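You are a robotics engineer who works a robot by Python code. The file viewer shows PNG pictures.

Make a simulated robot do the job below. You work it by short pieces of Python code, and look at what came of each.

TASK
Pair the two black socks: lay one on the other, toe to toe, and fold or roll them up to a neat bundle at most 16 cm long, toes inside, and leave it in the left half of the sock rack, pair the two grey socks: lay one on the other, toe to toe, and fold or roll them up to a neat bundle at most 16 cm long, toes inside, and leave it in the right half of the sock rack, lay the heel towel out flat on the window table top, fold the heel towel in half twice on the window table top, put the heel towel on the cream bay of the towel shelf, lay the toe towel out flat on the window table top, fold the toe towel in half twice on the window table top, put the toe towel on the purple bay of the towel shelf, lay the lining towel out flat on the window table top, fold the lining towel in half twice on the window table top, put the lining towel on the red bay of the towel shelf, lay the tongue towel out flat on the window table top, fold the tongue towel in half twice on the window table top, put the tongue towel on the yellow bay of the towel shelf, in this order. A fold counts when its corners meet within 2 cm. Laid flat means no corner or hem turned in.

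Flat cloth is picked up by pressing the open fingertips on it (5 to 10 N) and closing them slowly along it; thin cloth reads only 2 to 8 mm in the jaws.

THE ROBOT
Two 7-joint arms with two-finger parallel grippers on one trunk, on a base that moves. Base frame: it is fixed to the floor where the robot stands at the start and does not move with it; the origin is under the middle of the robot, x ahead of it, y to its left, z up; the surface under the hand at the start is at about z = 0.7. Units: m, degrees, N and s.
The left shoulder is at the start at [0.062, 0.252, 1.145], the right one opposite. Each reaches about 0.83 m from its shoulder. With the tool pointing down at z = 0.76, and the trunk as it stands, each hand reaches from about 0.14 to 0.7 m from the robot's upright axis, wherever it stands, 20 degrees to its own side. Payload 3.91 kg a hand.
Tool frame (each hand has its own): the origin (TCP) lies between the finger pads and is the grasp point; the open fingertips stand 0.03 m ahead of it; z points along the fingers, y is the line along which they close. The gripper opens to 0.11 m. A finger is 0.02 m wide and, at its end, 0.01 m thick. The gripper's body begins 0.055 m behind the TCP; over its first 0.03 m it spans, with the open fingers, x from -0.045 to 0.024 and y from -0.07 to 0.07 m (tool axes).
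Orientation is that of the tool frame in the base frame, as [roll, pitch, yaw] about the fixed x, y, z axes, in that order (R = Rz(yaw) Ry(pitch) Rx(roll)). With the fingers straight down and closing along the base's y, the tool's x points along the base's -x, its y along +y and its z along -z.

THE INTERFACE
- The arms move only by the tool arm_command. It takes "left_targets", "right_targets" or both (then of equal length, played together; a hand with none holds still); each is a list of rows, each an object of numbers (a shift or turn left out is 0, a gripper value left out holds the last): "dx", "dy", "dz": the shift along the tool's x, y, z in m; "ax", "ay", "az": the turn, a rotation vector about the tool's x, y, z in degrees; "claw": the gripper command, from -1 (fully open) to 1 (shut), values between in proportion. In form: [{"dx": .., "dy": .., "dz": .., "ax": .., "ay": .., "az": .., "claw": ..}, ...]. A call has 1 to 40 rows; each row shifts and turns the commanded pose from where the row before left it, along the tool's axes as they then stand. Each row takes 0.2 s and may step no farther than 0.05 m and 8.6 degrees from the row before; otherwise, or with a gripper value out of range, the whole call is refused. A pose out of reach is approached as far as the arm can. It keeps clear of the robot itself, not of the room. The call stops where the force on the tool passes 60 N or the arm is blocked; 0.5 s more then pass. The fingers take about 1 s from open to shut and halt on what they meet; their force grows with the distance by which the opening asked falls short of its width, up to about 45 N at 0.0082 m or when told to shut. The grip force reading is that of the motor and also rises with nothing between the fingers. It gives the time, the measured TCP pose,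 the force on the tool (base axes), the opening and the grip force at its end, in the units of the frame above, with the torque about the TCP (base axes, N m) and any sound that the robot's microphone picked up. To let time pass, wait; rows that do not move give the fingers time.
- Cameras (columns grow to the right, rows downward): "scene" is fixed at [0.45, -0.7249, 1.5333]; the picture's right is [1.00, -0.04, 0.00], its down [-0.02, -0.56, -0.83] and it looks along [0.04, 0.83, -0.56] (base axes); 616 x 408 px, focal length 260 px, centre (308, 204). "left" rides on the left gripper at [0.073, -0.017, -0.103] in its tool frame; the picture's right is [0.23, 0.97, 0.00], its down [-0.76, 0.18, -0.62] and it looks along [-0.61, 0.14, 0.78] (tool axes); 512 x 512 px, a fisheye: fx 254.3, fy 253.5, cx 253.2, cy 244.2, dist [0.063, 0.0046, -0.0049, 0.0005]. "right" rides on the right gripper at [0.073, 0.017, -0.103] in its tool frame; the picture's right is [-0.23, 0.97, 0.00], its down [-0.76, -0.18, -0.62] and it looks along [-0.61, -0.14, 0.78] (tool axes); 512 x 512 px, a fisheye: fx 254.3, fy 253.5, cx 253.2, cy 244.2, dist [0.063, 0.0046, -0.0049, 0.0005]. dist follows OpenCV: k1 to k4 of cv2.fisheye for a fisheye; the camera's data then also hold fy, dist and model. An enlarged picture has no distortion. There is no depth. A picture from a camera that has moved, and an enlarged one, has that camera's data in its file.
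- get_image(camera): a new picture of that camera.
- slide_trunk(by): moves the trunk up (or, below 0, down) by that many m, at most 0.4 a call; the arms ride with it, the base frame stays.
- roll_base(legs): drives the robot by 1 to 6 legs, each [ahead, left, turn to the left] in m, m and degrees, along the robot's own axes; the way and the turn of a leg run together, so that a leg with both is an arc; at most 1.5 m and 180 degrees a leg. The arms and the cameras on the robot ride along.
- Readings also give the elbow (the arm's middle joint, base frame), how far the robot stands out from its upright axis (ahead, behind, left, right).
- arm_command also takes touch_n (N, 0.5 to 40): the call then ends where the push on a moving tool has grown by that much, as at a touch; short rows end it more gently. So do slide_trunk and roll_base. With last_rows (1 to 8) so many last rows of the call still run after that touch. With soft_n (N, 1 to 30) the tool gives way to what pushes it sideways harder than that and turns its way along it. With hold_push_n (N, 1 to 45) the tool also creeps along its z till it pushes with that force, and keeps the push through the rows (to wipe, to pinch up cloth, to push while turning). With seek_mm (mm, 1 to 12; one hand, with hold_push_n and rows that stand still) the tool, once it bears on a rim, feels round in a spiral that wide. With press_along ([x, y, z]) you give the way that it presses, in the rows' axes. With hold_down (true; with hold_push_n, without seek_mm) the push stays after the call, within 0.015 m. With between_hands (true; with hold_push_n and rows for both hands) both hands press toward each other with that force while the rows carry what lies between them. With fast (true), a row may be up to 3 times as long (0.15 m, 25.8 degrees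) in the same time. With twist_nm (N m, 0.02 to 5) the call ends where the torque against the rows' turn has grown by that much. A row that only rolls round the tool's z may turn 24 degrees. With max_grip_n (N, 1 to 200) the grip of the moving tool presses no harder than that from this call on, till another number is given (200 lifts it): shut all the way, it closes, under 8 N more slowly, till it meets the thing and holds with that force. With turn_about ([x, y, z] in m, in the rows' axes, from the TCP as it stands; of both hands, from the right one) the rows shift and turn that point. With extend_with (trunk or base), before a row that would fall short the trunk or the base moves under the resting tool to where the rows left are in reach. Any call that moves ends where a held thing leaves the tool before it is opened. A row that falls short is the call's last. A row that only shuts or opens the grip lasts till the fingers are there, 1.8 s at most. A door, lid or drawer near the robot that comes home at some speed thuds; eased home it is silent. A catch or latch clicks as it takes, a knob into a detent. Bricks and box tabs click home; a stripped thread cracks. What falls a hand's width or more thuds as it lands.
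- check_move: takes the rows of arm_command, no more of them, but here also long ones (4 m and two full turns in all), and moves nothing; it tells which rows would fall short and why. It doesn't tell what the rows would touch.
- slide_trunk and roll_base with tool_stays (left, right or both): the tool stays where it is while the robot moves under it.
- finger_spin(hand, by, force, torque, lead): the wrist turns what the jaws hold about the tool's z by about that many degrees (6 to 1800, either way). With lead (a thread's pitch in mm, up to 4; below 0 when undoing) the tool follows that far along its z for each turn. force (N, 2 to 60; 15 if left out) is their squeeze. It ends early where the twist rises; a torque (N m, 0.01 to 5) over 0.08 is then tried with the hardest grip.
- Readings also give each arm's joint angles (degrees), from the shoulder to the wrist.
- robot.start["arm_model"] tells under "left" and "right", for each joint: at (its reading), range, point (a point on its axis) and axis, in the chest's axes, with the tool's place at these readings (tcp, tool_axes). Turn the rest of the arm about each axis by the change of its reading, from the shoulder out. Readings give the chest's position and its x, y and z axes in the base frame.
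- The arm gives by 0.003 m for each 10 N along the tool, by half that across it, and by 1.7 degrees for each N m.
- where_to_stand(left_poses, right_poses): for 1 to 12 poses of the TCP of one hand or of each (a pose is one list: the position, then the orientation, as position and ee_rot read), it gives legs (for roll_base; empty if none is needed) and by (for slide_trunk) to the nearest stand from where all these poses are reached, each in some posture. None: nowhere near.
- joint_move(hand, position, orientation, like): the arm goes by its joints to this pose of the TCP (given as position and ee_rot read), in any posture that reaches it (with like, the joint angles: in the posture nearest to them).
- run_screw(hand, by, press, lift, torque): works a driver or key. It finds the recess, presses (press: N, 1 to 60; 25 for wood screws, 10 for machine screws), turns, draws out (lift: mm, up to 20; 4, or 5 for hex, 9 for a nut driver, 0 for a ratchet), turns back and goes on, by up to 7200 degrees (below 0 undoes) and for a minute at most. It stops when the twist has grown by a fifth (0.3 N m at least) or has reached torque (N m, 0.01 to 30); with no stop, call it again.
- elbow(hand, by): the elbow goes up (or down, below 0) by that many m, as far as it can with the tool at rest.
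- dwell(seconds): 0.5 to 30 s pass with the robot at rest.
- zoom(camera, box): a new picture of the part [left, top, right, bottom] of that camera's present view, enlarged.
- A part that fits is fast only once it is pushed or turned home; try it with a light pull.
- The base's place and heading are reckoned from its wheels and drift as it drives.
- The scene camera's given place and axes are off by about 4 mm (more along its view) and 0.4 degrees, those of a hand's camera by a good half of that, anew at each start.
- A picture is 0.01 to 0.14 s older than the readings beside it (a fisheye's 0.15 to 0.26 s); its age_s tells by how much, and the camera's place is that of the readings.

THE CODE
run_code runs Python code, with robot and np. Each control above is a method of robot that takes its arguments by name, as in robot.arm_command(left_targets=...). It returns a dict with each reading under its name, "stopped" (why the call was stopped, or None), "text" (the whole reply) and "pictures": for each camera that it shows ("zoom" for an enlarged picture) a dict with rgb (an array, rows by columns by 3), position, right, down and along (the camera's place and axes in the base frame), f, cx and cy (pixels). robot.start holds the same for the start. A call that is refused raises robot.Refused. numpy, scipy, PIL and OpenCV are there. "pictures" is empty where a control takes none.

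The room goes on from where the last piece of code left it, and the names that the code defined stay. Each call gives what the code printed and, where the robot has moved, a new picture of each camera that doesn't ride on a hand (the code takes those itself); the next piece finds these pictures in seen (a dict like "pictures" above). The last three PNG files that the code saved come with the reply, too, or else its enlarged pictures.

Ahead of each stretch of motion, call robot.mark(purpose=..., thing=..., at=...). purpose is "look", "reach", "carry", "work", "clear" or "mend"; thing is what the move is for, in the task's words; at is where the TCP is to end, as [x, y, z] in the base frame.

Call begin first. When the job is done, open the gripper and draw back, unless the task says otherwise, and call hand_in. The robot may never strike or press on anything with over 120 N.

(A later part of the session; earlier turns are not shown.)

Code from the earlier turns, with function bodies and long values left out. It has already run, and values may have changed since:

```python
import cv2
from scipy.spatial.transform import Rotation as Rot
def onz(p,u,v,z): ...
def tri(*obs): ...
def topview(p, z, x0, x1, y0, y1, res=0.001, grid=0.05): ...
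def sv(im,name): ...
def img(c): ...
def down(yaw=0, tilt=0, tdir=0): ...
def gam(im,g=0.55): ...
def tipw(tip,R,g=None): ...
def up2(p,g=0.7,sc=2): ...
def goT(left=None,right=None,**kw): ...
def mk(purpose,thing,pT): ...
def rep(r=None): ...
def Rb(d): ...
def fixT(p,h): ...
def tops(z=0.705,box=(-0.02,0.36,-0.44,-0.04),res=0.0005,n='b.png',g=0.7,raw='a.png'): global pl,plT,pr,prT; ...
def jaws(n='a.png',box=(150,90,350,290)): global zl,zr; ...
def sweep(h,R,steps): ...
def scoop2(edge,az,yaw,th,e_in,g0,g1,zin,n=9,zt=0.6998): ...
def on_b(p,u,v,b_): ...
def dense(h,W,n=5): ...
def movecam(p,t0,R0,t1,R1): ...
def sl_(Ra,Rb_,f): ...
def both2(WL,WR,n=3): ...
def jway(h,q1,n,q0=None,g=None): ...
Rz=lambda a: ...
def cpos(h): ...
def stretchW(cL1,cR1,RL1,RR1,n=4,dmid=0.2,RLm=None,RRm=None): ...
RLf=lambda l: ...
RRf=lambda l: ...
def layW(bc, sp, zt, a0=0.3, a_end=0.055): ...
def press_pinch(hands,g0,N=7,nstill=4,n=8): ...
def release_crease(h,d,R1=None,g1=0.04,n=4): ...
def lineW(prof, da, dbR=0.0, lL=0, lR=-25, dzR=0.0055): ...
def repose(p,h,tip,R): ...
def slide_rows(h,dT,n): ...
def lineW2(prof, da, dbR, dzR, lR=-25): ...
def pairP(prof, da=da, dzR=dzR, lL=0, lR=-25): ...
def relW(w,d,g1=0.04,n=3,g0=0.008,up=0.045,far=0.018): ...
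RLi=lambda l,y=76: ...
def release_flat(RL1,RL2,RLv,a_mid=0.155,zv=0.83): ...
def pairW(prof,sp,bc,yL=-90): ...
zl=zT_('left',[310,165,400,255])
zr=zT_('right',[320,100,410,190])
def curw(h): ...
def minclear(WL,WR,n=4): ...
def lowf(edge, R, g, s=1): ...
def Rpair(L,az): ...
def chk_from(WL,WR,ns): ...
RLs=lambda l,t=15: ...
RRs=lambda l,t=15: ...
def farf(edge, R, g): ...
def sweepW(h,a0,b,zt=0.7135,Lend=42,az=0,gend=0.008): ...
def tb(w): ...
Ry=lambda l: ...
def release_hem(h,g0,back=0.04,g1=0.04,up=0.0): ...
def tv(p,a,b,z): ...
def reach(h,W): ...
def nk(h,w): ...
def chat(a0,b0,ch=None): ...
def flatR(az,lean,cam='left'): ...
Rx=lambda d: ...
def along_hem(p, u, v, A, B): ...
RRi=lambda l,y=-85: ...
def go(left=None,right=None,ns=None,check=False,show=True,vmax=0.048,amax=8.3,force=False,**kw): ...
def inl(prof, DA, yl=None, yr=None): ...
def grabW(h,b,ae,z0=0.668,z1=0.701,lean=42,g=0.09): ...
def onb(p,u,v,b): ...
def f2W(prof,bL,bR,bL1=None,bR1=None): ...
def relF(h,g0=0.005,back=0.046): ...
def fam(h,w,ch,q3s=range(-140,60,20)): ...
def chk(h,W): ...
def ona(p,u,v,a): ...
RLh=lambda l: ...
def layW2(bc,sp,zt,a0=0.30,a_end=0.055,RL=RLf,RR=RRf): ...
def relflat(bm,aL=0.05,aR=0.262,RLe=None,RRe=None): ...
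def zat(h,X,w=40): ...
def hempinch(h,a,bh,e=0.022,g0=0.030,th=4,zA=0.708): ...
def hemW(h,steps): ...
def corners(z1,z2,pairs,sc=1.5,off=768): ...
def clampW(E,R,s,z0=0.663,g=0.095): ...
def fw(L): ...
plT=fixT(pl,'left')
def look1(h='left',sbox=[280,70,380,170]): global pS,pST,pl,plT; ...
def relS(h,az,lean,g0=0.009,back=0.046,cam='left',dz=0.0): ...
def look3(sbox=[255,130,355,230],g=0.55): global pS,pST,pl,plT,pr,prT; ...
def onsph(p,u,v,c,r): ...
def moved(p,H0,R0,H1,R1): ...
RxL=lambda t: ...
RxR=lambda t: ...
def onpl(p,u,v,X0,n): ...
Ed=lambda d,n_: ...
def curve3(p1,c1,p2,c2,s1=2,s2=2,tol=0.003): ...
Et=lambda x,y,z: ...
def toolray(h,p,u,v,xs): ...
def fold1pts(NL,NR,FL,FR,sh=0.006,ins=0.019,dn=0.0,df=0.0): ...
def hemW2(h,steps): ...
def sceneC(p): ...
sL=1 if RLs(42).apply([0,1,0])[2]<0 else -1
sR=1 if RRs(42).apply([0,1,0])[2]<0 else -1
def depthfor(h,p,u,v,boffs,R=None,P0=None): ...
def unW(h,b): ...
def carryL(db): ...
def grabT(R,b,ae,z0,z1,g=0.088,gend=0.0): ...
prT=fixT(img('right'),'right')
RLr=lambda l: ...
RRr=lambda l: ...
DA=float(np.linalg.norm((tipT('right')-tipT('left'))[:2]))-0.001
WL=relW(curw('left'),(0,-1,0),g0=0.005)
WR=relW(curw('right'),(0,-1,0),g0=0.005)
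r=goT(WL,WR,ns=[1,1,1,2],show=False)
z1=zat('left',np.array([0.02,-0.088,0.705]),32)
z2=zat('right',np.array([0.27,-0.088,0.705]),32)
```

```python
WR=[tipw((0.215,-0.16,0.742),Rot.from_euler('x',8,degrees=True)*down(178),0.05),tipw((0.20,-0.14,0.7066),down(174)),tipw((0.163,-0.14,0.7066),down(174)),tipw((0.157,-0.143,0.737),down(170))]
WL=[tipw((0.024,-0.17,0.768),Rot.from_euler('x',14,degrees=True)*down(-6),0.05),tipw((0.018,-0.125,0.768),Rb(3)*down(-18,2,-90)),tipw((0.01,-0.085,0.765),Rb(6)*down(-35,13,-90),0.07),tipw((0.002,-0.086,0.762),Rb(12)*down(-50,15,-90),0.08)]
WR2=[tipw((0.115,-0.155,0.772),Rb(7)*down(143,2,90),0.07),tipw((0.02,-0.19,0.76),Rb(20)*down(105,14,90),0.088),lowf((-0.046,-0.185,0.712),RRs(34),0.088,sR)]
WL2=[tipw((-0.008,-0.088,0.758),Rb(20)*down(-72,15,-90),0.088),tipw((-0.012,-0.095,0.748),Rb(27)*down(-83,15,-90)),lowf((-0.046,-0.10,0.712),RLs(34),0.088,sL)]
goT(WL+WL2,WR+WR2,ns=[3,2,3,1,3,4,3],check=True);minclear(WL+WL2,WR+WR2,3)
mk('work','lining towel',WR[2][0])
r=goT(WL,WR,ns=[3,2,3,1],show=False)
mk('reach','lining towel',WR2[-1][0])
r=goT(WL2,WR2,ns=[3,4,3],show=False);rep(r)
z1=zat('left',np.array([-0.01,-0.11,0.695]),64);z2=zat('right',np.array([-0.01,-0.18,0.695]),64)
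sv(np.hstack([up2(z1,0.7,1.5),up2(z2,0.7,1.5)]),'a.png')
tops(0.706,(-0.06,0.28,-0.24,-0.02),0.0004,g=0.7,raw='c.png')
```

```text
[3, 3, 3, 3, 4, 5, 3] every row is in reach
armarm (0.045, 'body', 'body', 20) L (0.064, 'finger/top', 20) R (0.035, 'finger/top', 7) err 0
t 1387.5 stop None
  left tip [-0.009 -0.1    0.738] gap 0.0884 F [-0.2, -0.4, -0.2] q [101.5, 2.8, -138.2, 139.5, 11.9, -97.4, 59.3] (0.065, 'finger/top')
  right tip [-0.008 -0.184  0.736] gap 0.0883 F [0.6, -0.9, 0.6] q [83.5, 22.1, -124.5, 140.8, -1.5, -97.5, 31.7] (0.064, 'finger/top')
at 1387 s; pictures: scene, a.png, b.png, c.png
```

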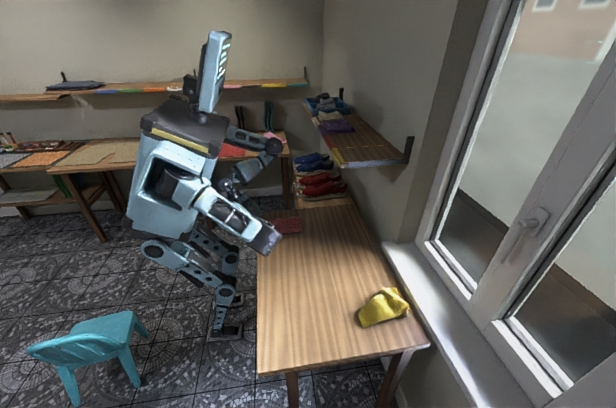

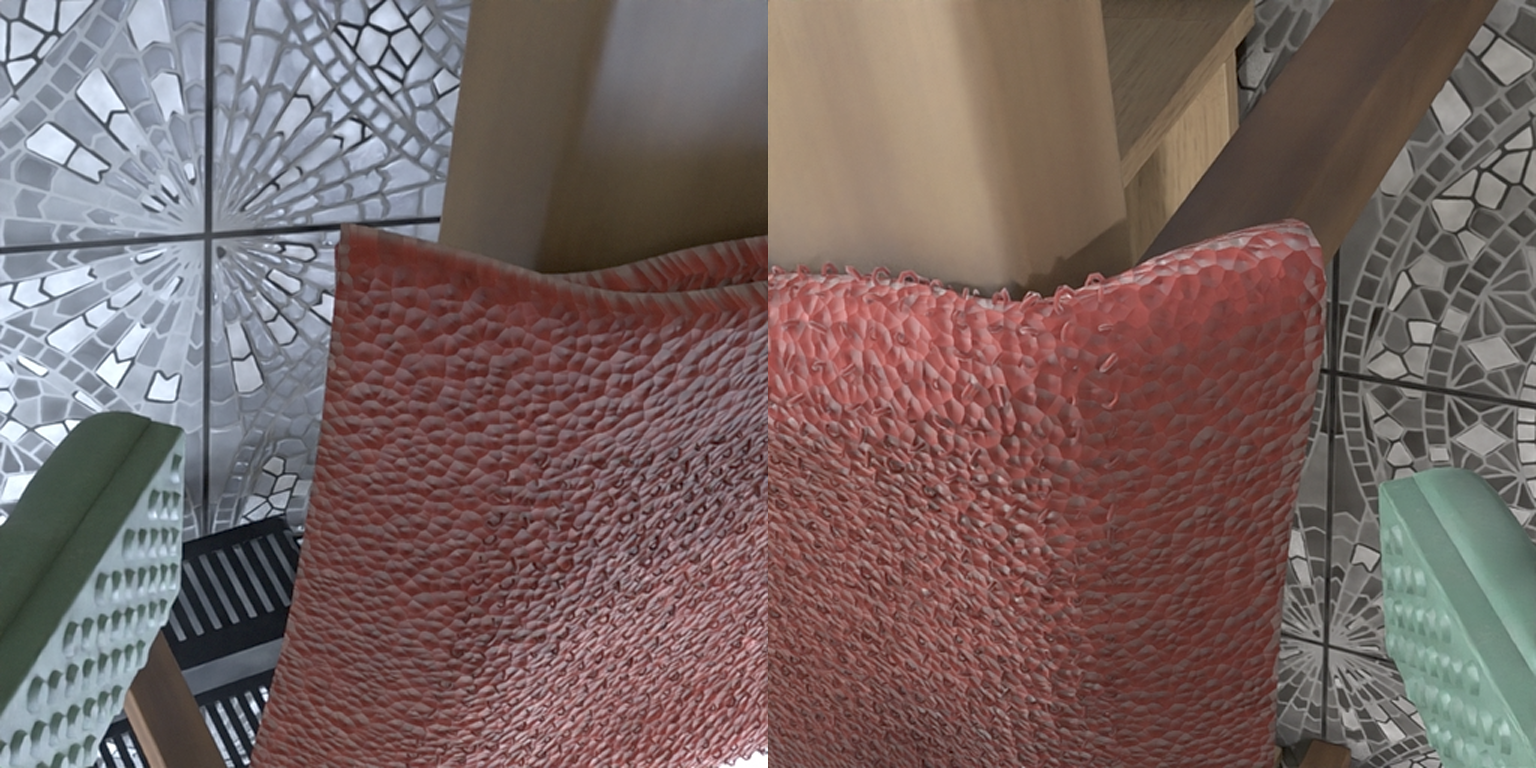

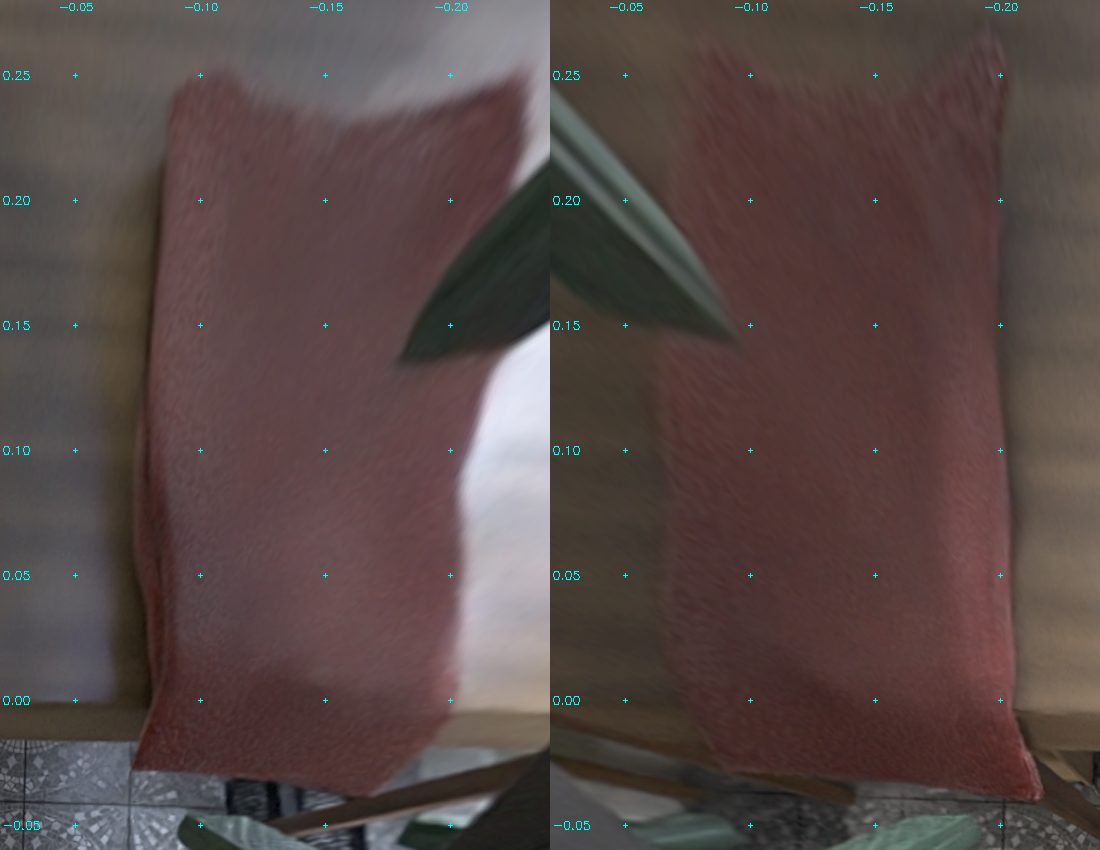

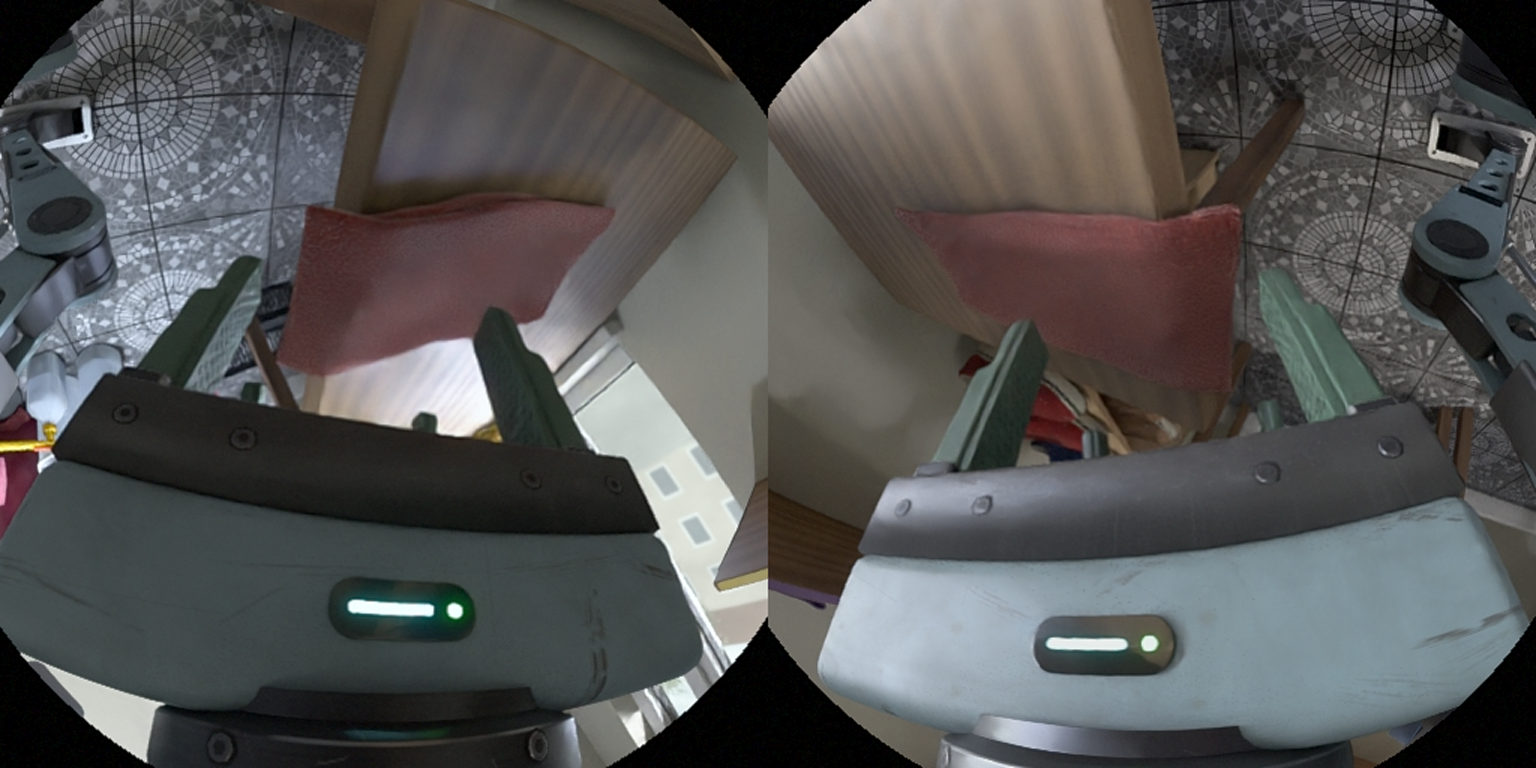

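```python
print(tri((plT,307/1.5,207/1.5),(prT,(1229-768)/1.5,390/1.5)),tri((plT,277/1.5,363/1.5),(prT,(1240-768)/1.5,210/1.5)))
WL=grabT(RLs(42),-0.100,-0.003,0.667,0.705,g=0.092);WR=grabT(RRs(42),-0.184,-0.003,0.661,0.705,g=0.092)
WL[0]=lowf((-0.036,-0.10,0.673),RLs(42),0.092,sL);WR[0]=lowf((-0.038,-0.184,0.667),RRs(42),0.092,sR)
mk('reach','lining towel',WL[-1][0])
r=goT(WL,WR,ns=[2,2]+[1]*6+[2],show=False);rep(r)
jaws(box=(190,130,320,260))
```

```text
(array([-0.024 , -0.078 ,  0.6994]), [0.0004, 0.0004]) (array([-0.0303, -0.2008,  0.6851]), [0.0008, 0.0008])
t 1395.1 stop None
  left tip [ 0.001 -0.101  0.707] gap 0.007 F [1.2, 0.2, 3.4] q [82.3, 14.8, -131.7, 132.2, -9.3, -101.8, 37.8] (0.036, 'finger/top')
  right tip [-0.001 -0.184  0.709] gap 0.0067 F [1.3, 1.6, 3.7] q [74.3, 25.0, -124.6, 134.2, -17.9, -95.9, 25.5] (0.038, 'finger/top')
at 1395 s; pictures: scene, a.png
```

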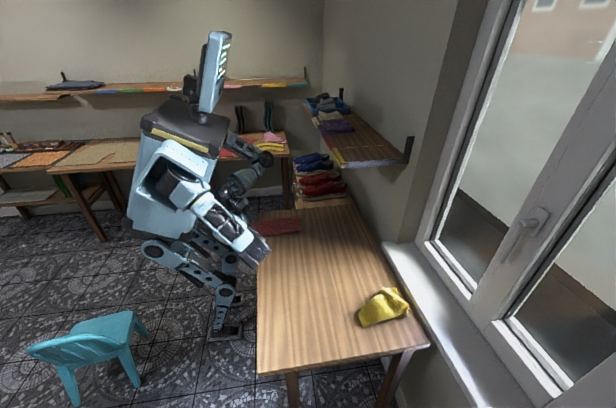

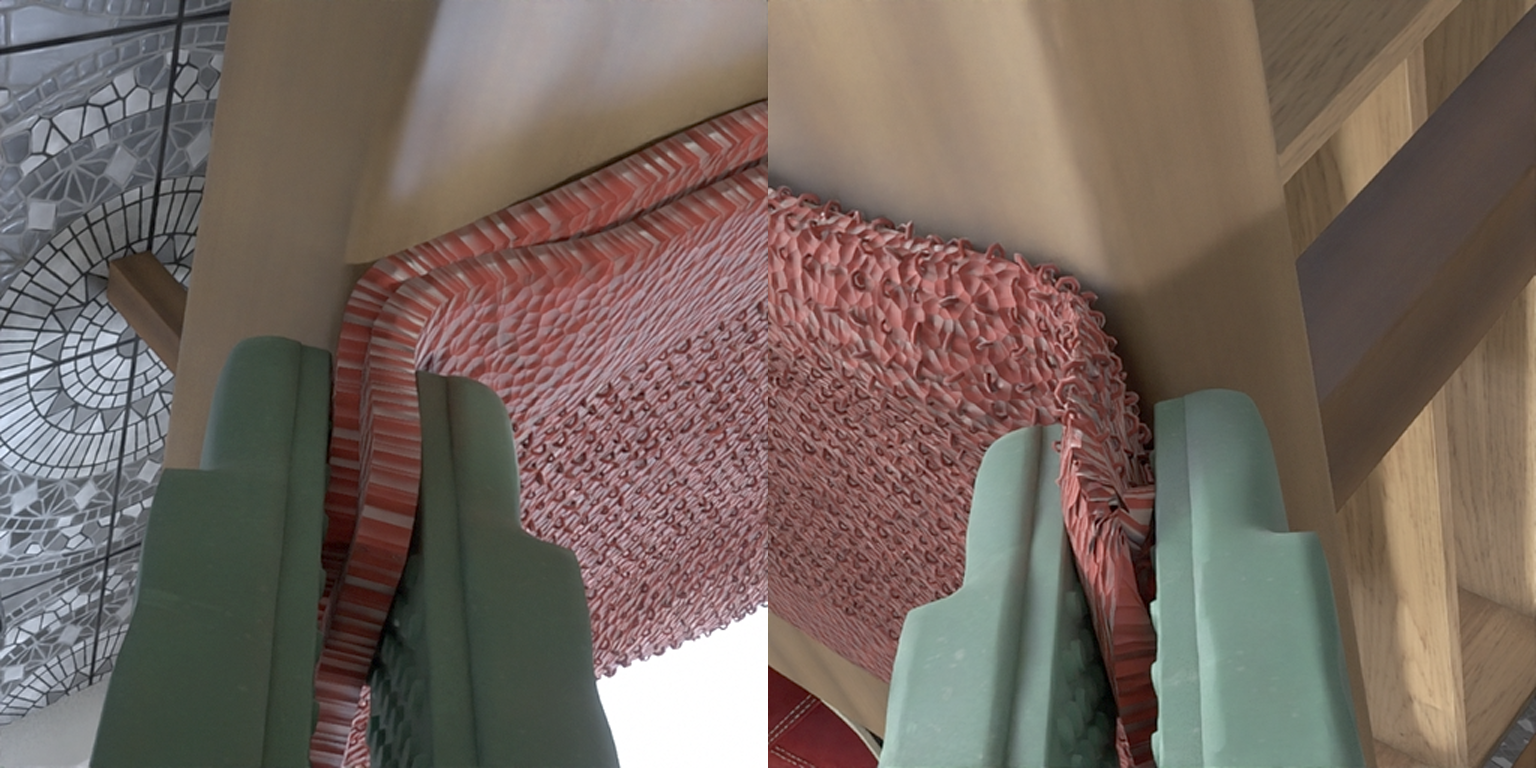

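```python
print('L3',depthfor('left',zl,390/1.5,520/1.5,[0.018,0.022]));print('L4',depthfor('left',zl,340/1.5,548/1.5,[0.009,0.012]))
print('cr',depthfor('right',zr,(1120-768)/1.5,515/1.5,[0.016,0.022,0.028]))
prof=[(0.0,0.73,35),(0.021,0.765,22),(0.057,0.793,8),(0.102,0.803,-6),(0.141,0.792,-19),(0.171,0.769,-30),(0.188,0.749,-36)]
WL,WR=f2W(prof,-0.101,-0.184,-0.102,-0.185)
mk('work','lining towel',WL[-1][0])
r=goT(WL,WR,ns=[2]*7,show=False);rep(r)
z2=zat('left',np.array([0.21,-0.09,0.725]),50);z3=zat('right',np.array([0.21,-0.2,0.725]),50)
sv(np.hstack([up2(z2,0.7,1.5),up2(z3,0.7,1.5)]),'d.png');jaws(box=(190,130,320,260))
tops(0.706,(0.06,0.28,-0.24,-0.04),0.0004,g=0.7,raw=None)
```

```text
L3 [(0.018, 0.0299, [0.0096, 0.0008, -0.0036], 0.12), (0.022, 0.0338, [0.0125, 0.0001, -0.0083], 0.115)]
L4 [(0.009, 0.0261, [0.0019, -0.002, 0.0025], 0.129), (0.012, 0.0288, [0.0041, -0.0024, -0.0009], 0.125)]
cr [(0.016, 0.0242, [0.0092, 0.003, 0.0025], 0.123), (0.022, 0.03, [0.0135, 0.0041, -0.0047], 0.115), (0.028, 0.0358, [0.0178, 0.0053, -0.0119], 0.106)]
t 1398.4 stop None
  left tip [ 0.186 -0.099  0.747] gap 0.0066 F [0.9, -0.1, 0.0] q [95.5, 15.5, -91.7, 65.0, 111.6, -85.5, -39.0] (0.056, 'finger/top')
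  right tip [ 0.187 -0.184  0.746] gap 0.0068 F [-0.6, -0.1, 0.0] q [91.5, 14.5, -84.0, 62.6, 104.8, -91.8, -40.4] (0.054, 'finger/top')
at 1398 s; pictures: scene, d.png, a.png, b.png
```

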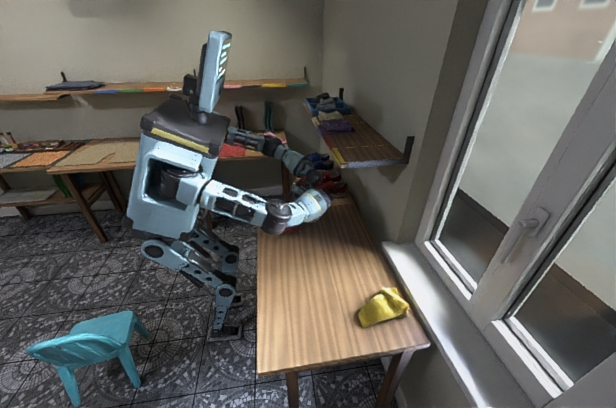

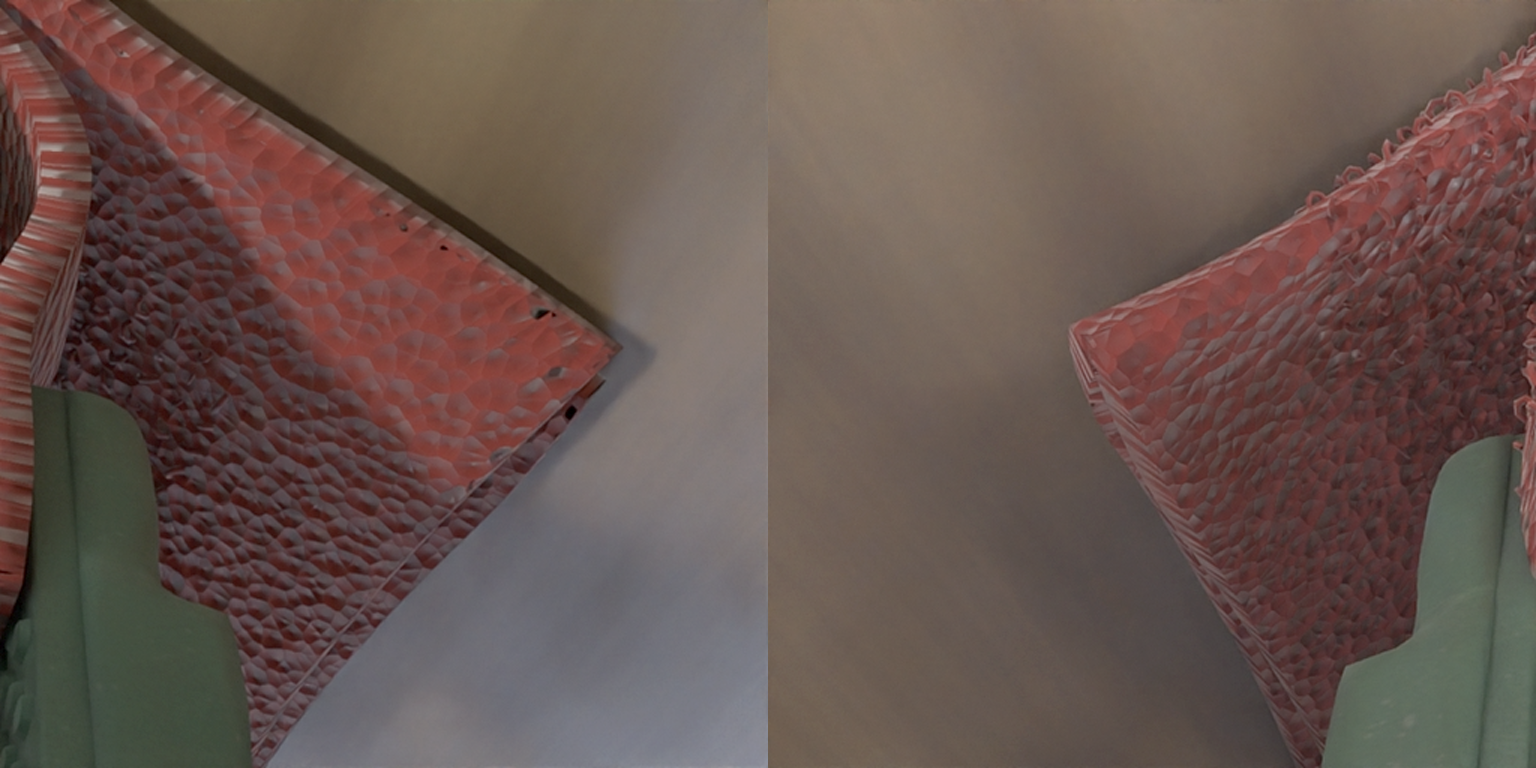

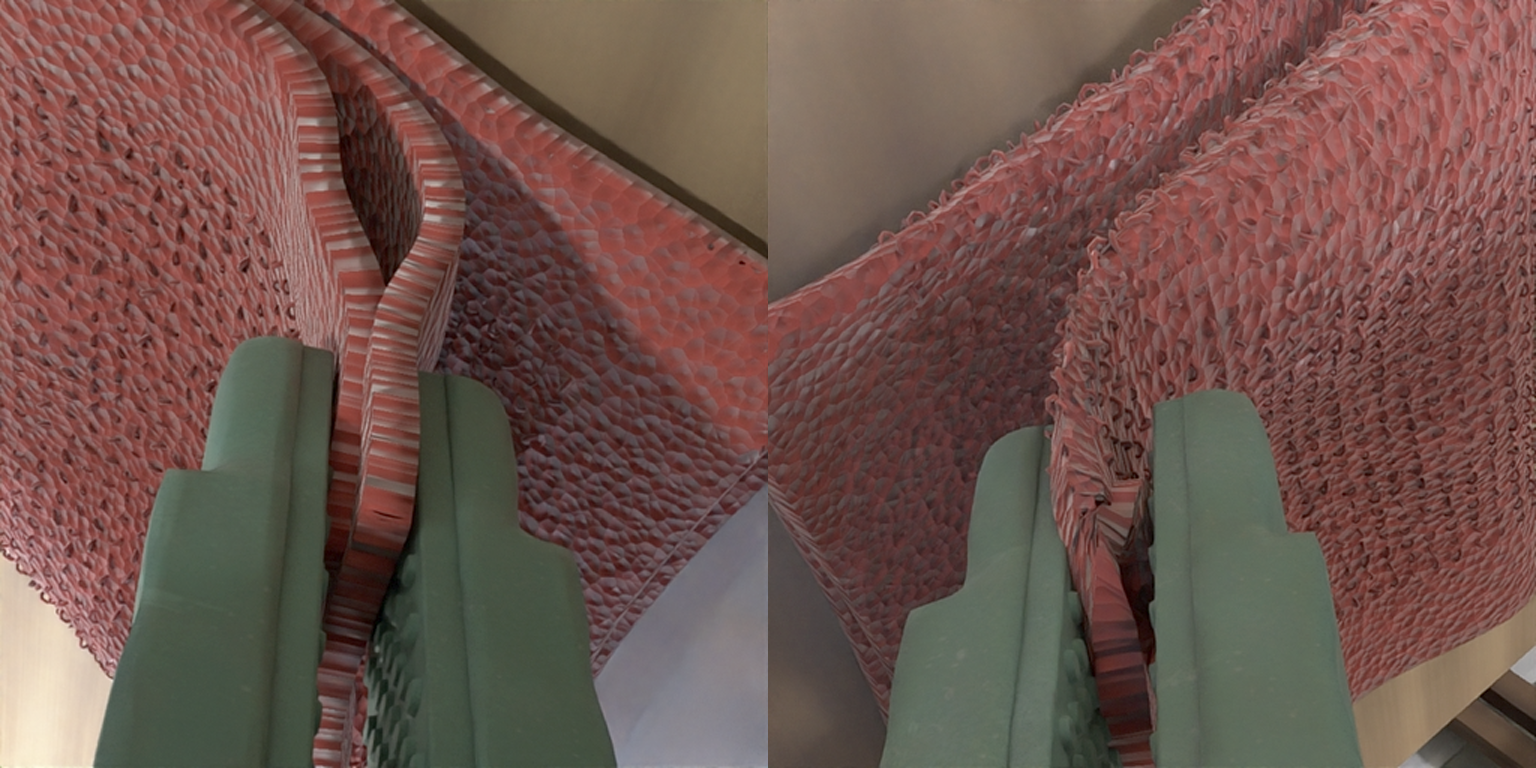

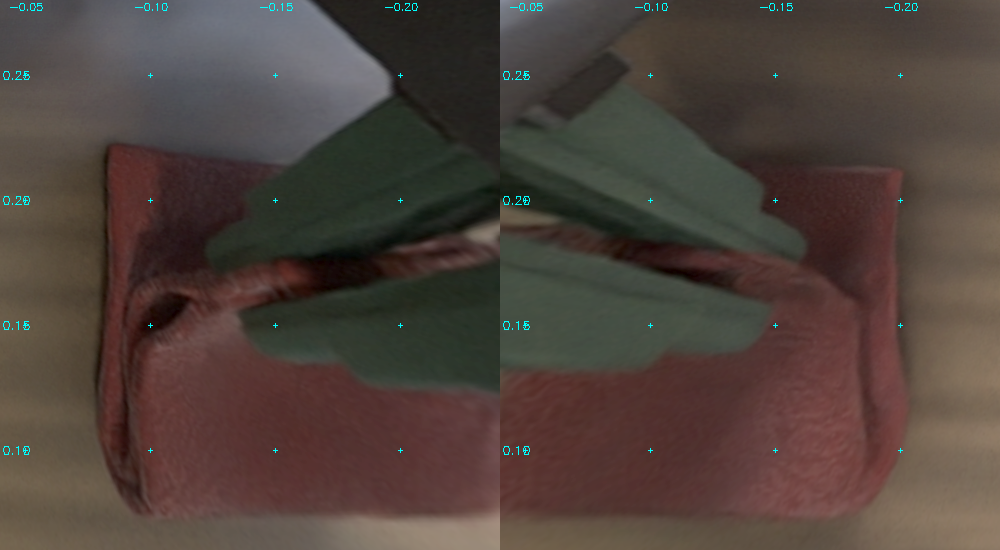

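```python
WL=[tipw((0.192,-0.1015,0.735),RLs(-40)),tipw((0.195,-0.1015,0.724),RLs(-42))];WR=[tipw((0.187,-0.184,0.735),RRs(-40)),tipw((0.187,-0.184,0.724),RRs(-42))]
mk('work','lining towel',WL[-1][0])
r=goT(WL,WR,ns=[1,2],show=False)
z2=zat('left',np.array([0.21,-0.09,0.72]),50);pl=img('left');plT=fixT(pl,'left');t0=gam(topview(plT,0.706,0.06,0.28,-0.24,-0.04,res=0.0004),0.7)
sv(np.hstack([cv2.resize(up2(z2,0.7,1.5),(550,550)),t0]),'b.png');rep(r)
```

```text
t 1399.4 stop None
  left tip [ 0.196 -0.102  0.725] gap 0.0066 F [0.1, 0.5, 0.4] q [92.9, 7.8, -91.3, 47.3, 113.8, -92.0, -47.1] (0.029, 'finger/top')
  right tip [ 0.187 -0.184  0.725] gap 0.0068 F [0.9, -0.1, 0.4] q [89.6, 9.6, -84.0, 50.8, 106.3, -95.4, -46.1] (0.029, 'finger/top')
at 1399 s; pictures: scene, b.png
```

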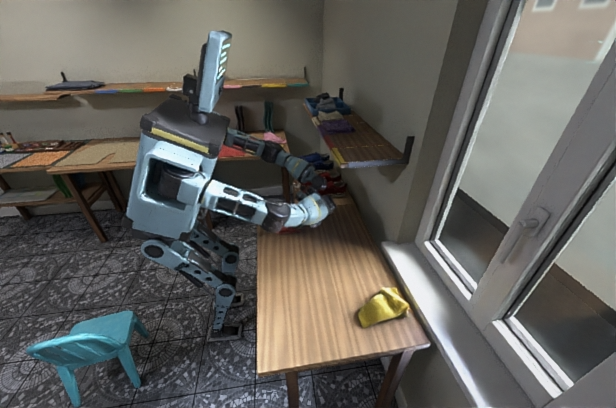

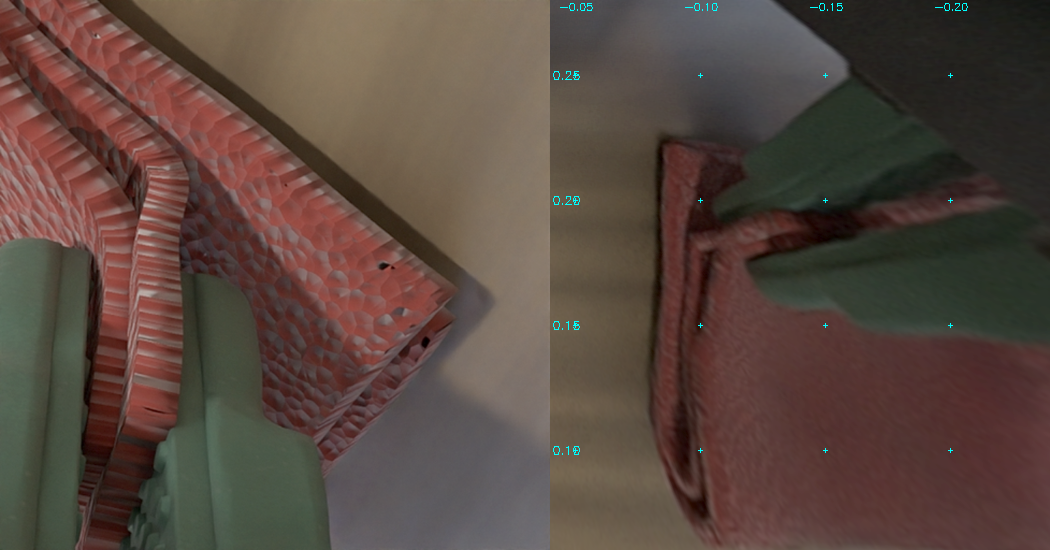

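```python
r=goT([tipw((0.198,-0.0985,0.724),RLs(-42))],[tipw((0.188,-0.182,0.724),RRs(-42))],ns=[1],show=False)
WL=relF('left',g0=0.0066,back=0.046);WR=relF('right',g0=0.0068,back=0.046)
mk('clear','lining towel',WL[-1][0])
r=goT(WL,WR,ns=[1,1,1,1,2],show=False);rep(r)
z1=zat('left',np.array([0.222,-0.087,0.712]),36);z2=zat('right',np.array([0.222,-0.087,0.712]),36)
sv(np.hstack([up2(z1,0.7,1.5),up2(z2,0.7,1.5)]),'a.png')
tops(0.712,(0.06,0.28,-0.24,-0.04),0.0004,g=0.7,raw='c.png')
```

```text
t 1401.6 stop None
  left tip [ 0.232 -0.098  0.77 ] gap 0.0404 F [-0.1, 0.4, 0.1] q [101.6, 18.0, -93.6, 71.2, 105.5, -78.0, -37.0] (0.071, 'fore/shelf')
  right tip [ 0.221 -0.184  0.767] gap 0.0402 F [-0.2, -0.7, 0.0] q [96.3, 18.9, -85.3, 73.4, 98.3, -83.3, -36.7] (0.08, 'fore/shelf')
at 1402 s; pictures: scene, a.png, b.png, c.png
```

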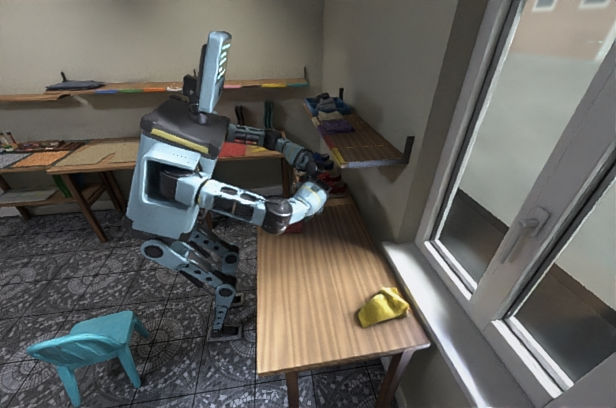

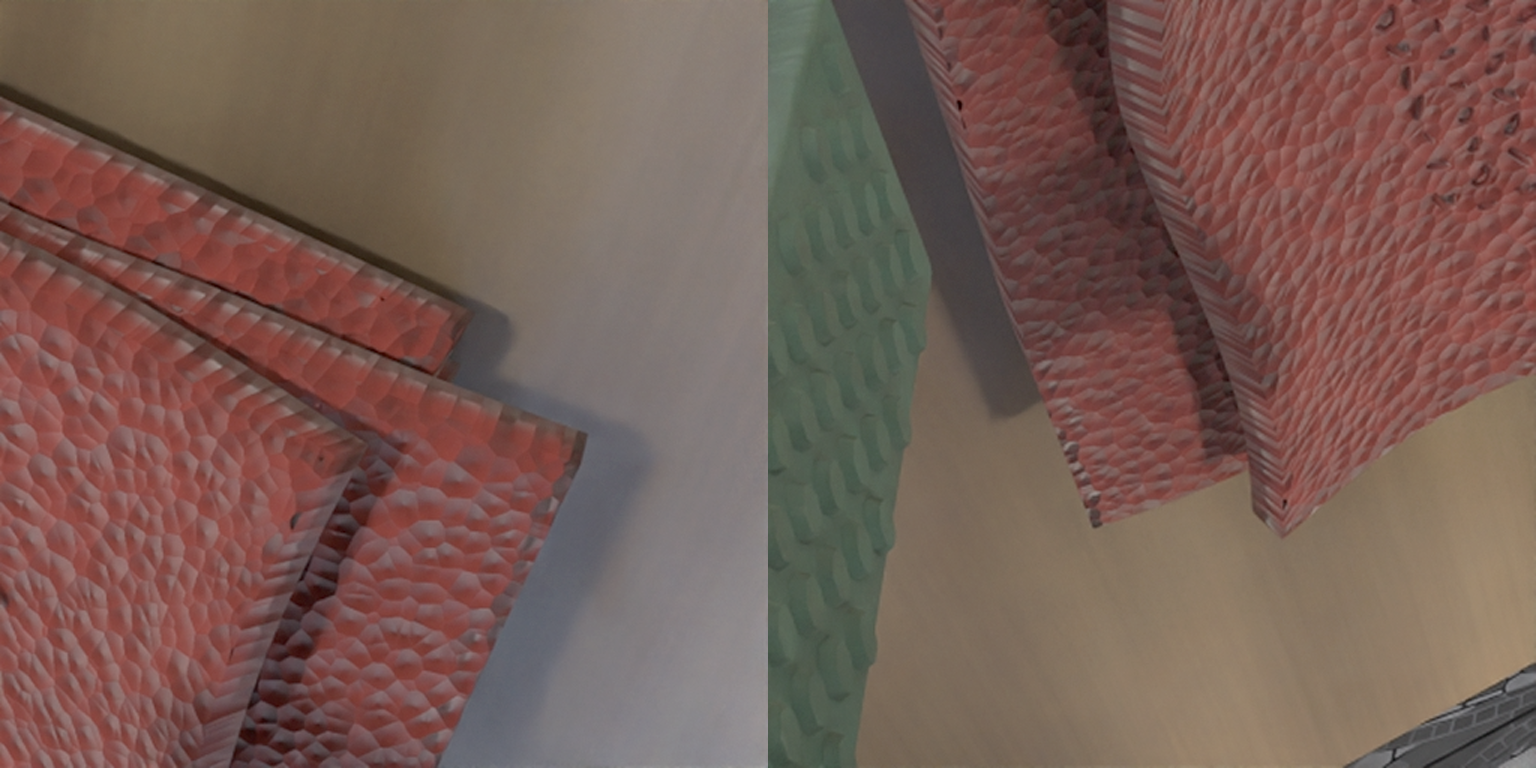

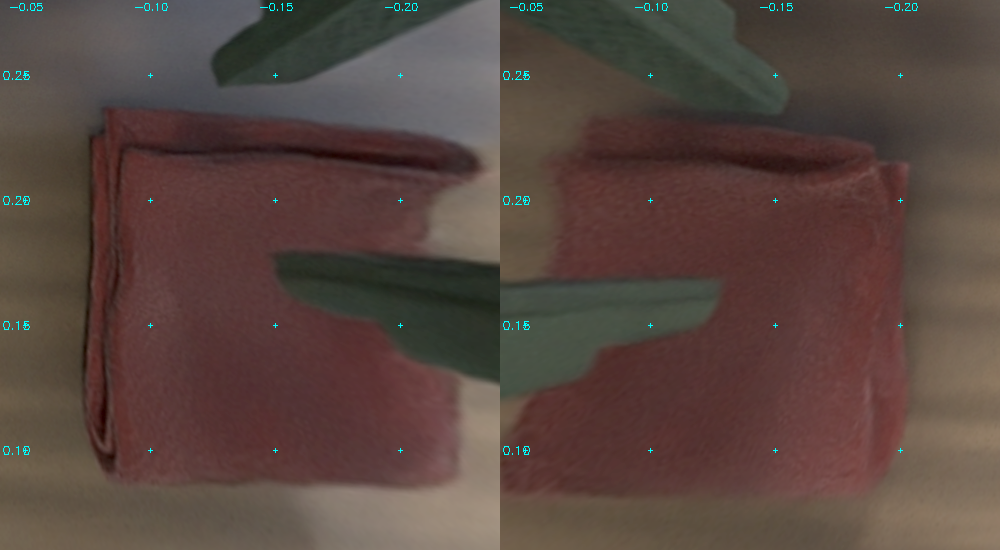

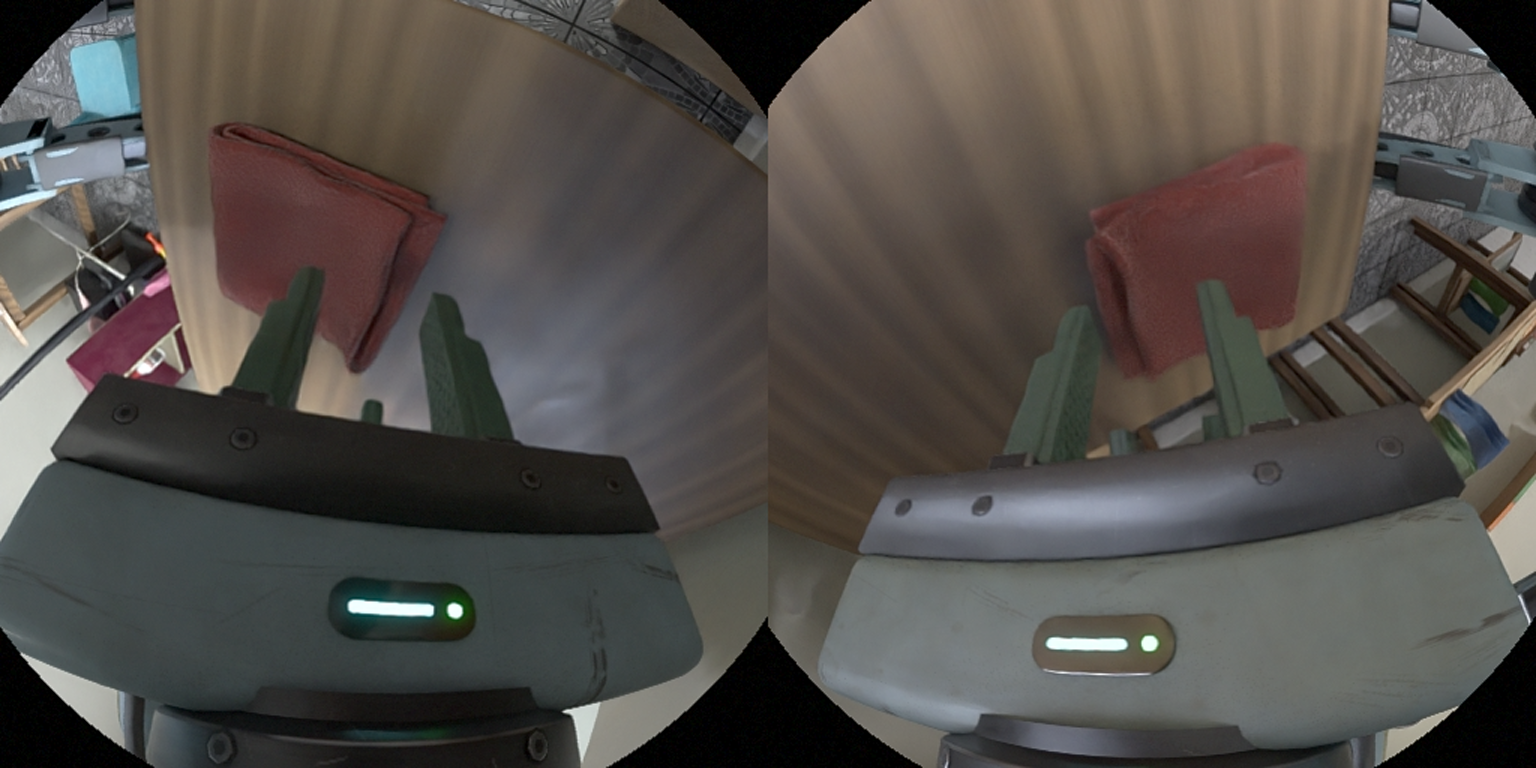

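```python
C=corners(z1,z2,[((578,435),(1098,527)),((350,445),(1283,537))])
print('L2',onz(z1,470/1.5,315/1.5,0.707).round(3))
```

```text
[ 0.2356 -0.079   0.7168] [0.0021, 0.0021]
[ 0.2215 -0.0805  0.729 ] [0.0029, 0.0029]
planar [[0.    0.014]
 [0.014 0.   ]]
3d [[0.    0.019]
 [0.019 0.   ]]
L2 [ 0.225 -0.079  0.707]
at 1402 s; pictures: none, as the robot has not moved
```

```python
WL=[tipw((0.213,-0.097,0.745),RLs(-8),0.008),tipw((0.2125,-0.096,0.7175),RLs(-2),0.008),tipw((0.215,-0.092,0.75),RLs(0),0.02),tipw((0.205,-0.04,0.795),flatR(-20,-5),0.05),tipw((0.17,0.04,0.795),flatR(-42,22),0.08),tipw((0.12,0.08,0.755),flatR(-55,45),0.095)]
WR=[tipw((0.204,-0.182,0.747),RRs(-8),0.008),tipw((0.204,-0.182,0.7195),RRs(-2),0.008),tipw((0.204,-0.184,0.75),RRs(0),0.02),tipw((0.19,-0.175,0.76),down(78,10,90),0.04),tipw((0.168,-0.152,0.752),down(60,3,90),0.05),tipw((0.159,-0.140,0.732),down(50),0.05)]
mk('work','lining towel',WL[1][0])
r=goT(WL[:3],WR[:3],ns=[2,2,1],show=False);rep(r)
z1=zat('left',np.array([0.222,-0.085,0.712]),40);z2=zat('right',np.array([0.212,-0.195,0.712]),40)
sv(np.hstack([up2(z1,0.7,1.5),up2(z2,0.7,1.5)]),'a.png')
tops(0.712,(0.06,0.28,-0.24,-0.04),0.0004,g=0.7,raw=None)
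```

```text
t 1403.0 stop None
  left tip [ 0.214 -0.093  0.748] gap 0.02 F [1.1, -0.4, -0.1] q [103.0, 27.0, -100.7, 97.1, 79.2, -60.5, -17.4] (0.077, 'finger/top')
  right tip [ 0.204 -0.184  0.752] gap 0.02 F [0.0, 0.3, 0.6] q [95.9, 27.8, -91.2, 98.7, 74.3, -68.1, -19.6] (0.08, 'finger/top')
at 1403 s; pictures: scene, a.png, b.png
```

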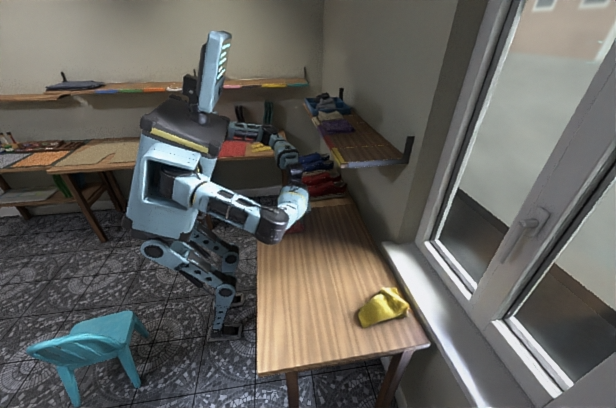

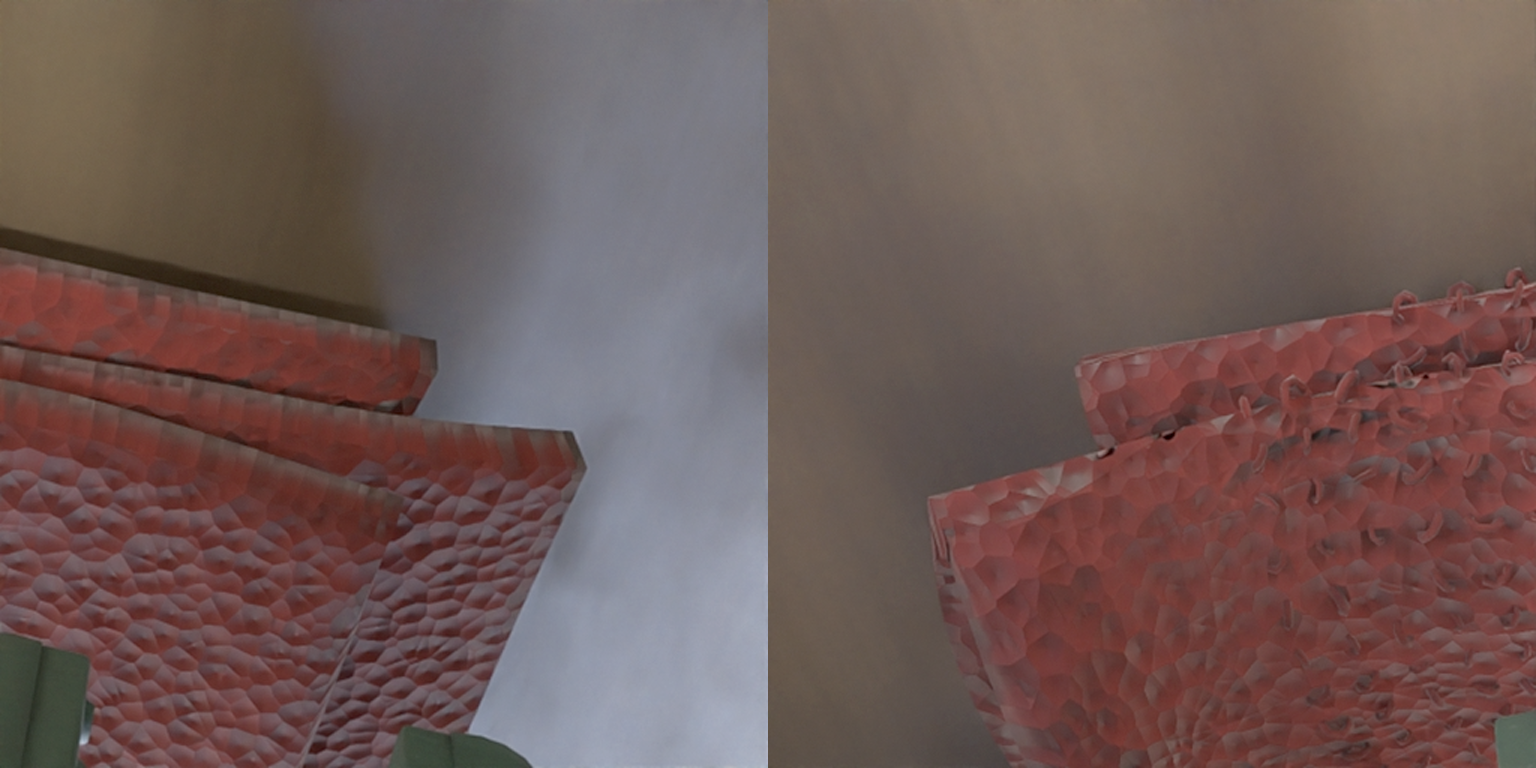

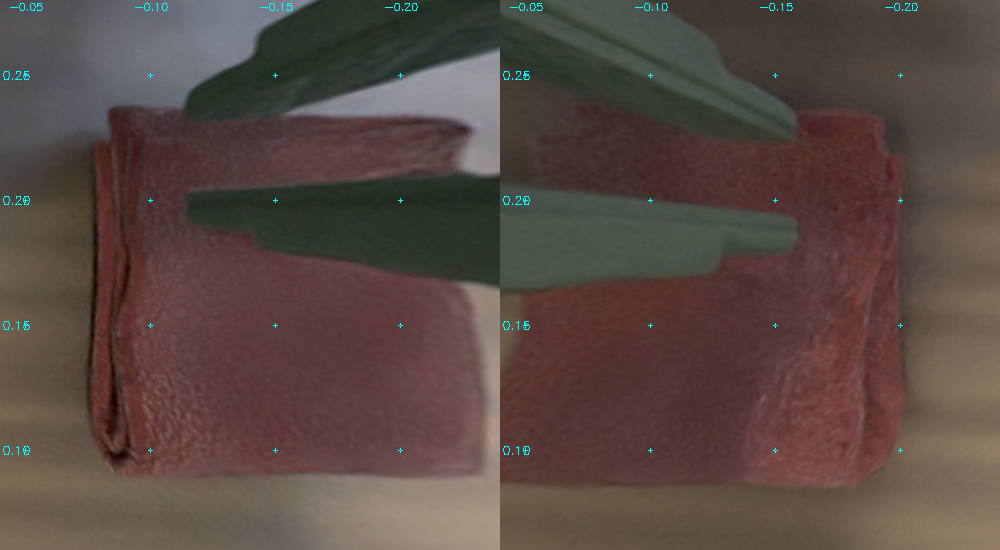

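```python
mk('reach','lining towel',WR[-1][0])
r=goT(WL[3:],WR[3:],ns=[4,5,4],show=False)
W=[tipw((0.160,-0.140,0.7143),down(50)),tipw((0.178,-0.096,0.7143),down(92)),tipw((0.191,-0.039,0.7143),down(134))]
mk('carry','lining towel',W[-1][0])
r=goT(None,W,ns=[2,6,6],show=False);rep(r)
pr=img('right');prT=fixT(pr,'right');t1=gam(topview(prT,0.716,0.06,0.30,-0.16,0.08,res=0.0004),0.7)
W=[tipw((0.191,-0.042,0.75),down(134)),tipw((0.19,-0.15,0.80),down(122)),tipw((0.19,-0.36,0.83),down(112),0.02)]
mk('clear','lining towel',W[-1][0])
r=goT(None,W,ns=[2,3,5],show=False);rep(r)
z1=zat('left',np.array([0.145,0.025,0.705]),44);sv(up2(z1,0.7,2),'a.png');sv(t1,'b.png')
```

```text
t 1409.4 stop None
  left tip [0.119 0.079 0.757] gap 0.0948 F [0.0, -0.1, -0.4] q [93.9, 76.1, -112.8, 130.2, 26.5, -18.7, -56.8] (0.12, 'finger/top')
  right tip [ 0.191 -0.037  0.715] gap 0.0499 F [0.1, -1.7, 3.0] q [98.3, -6.9, -100.4, 69.0, 74.9, -76.5, -55.5] (0.045, 'finger/top')
t 1411.9 stop None
  left tip [0.119 0.08  0.757] gap 0.0948 F [-0.4, -0.3, -0.4] q [93.7, 76.1, -112.8, 130.0, 26.4, -18.5, -56.7] (0.12, 'finger/top')
  right tip [ 0.191 -0.361  0.827] gap 0.0201 F [-0.1, -0.6, 0.7] q [109.1, 49.4, -94.8, 113.2, 80.6, -81.5, -48.4] (0.115, 'fore/shelf')
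at 1412 s; pictures: scene, a.png, b.png
```

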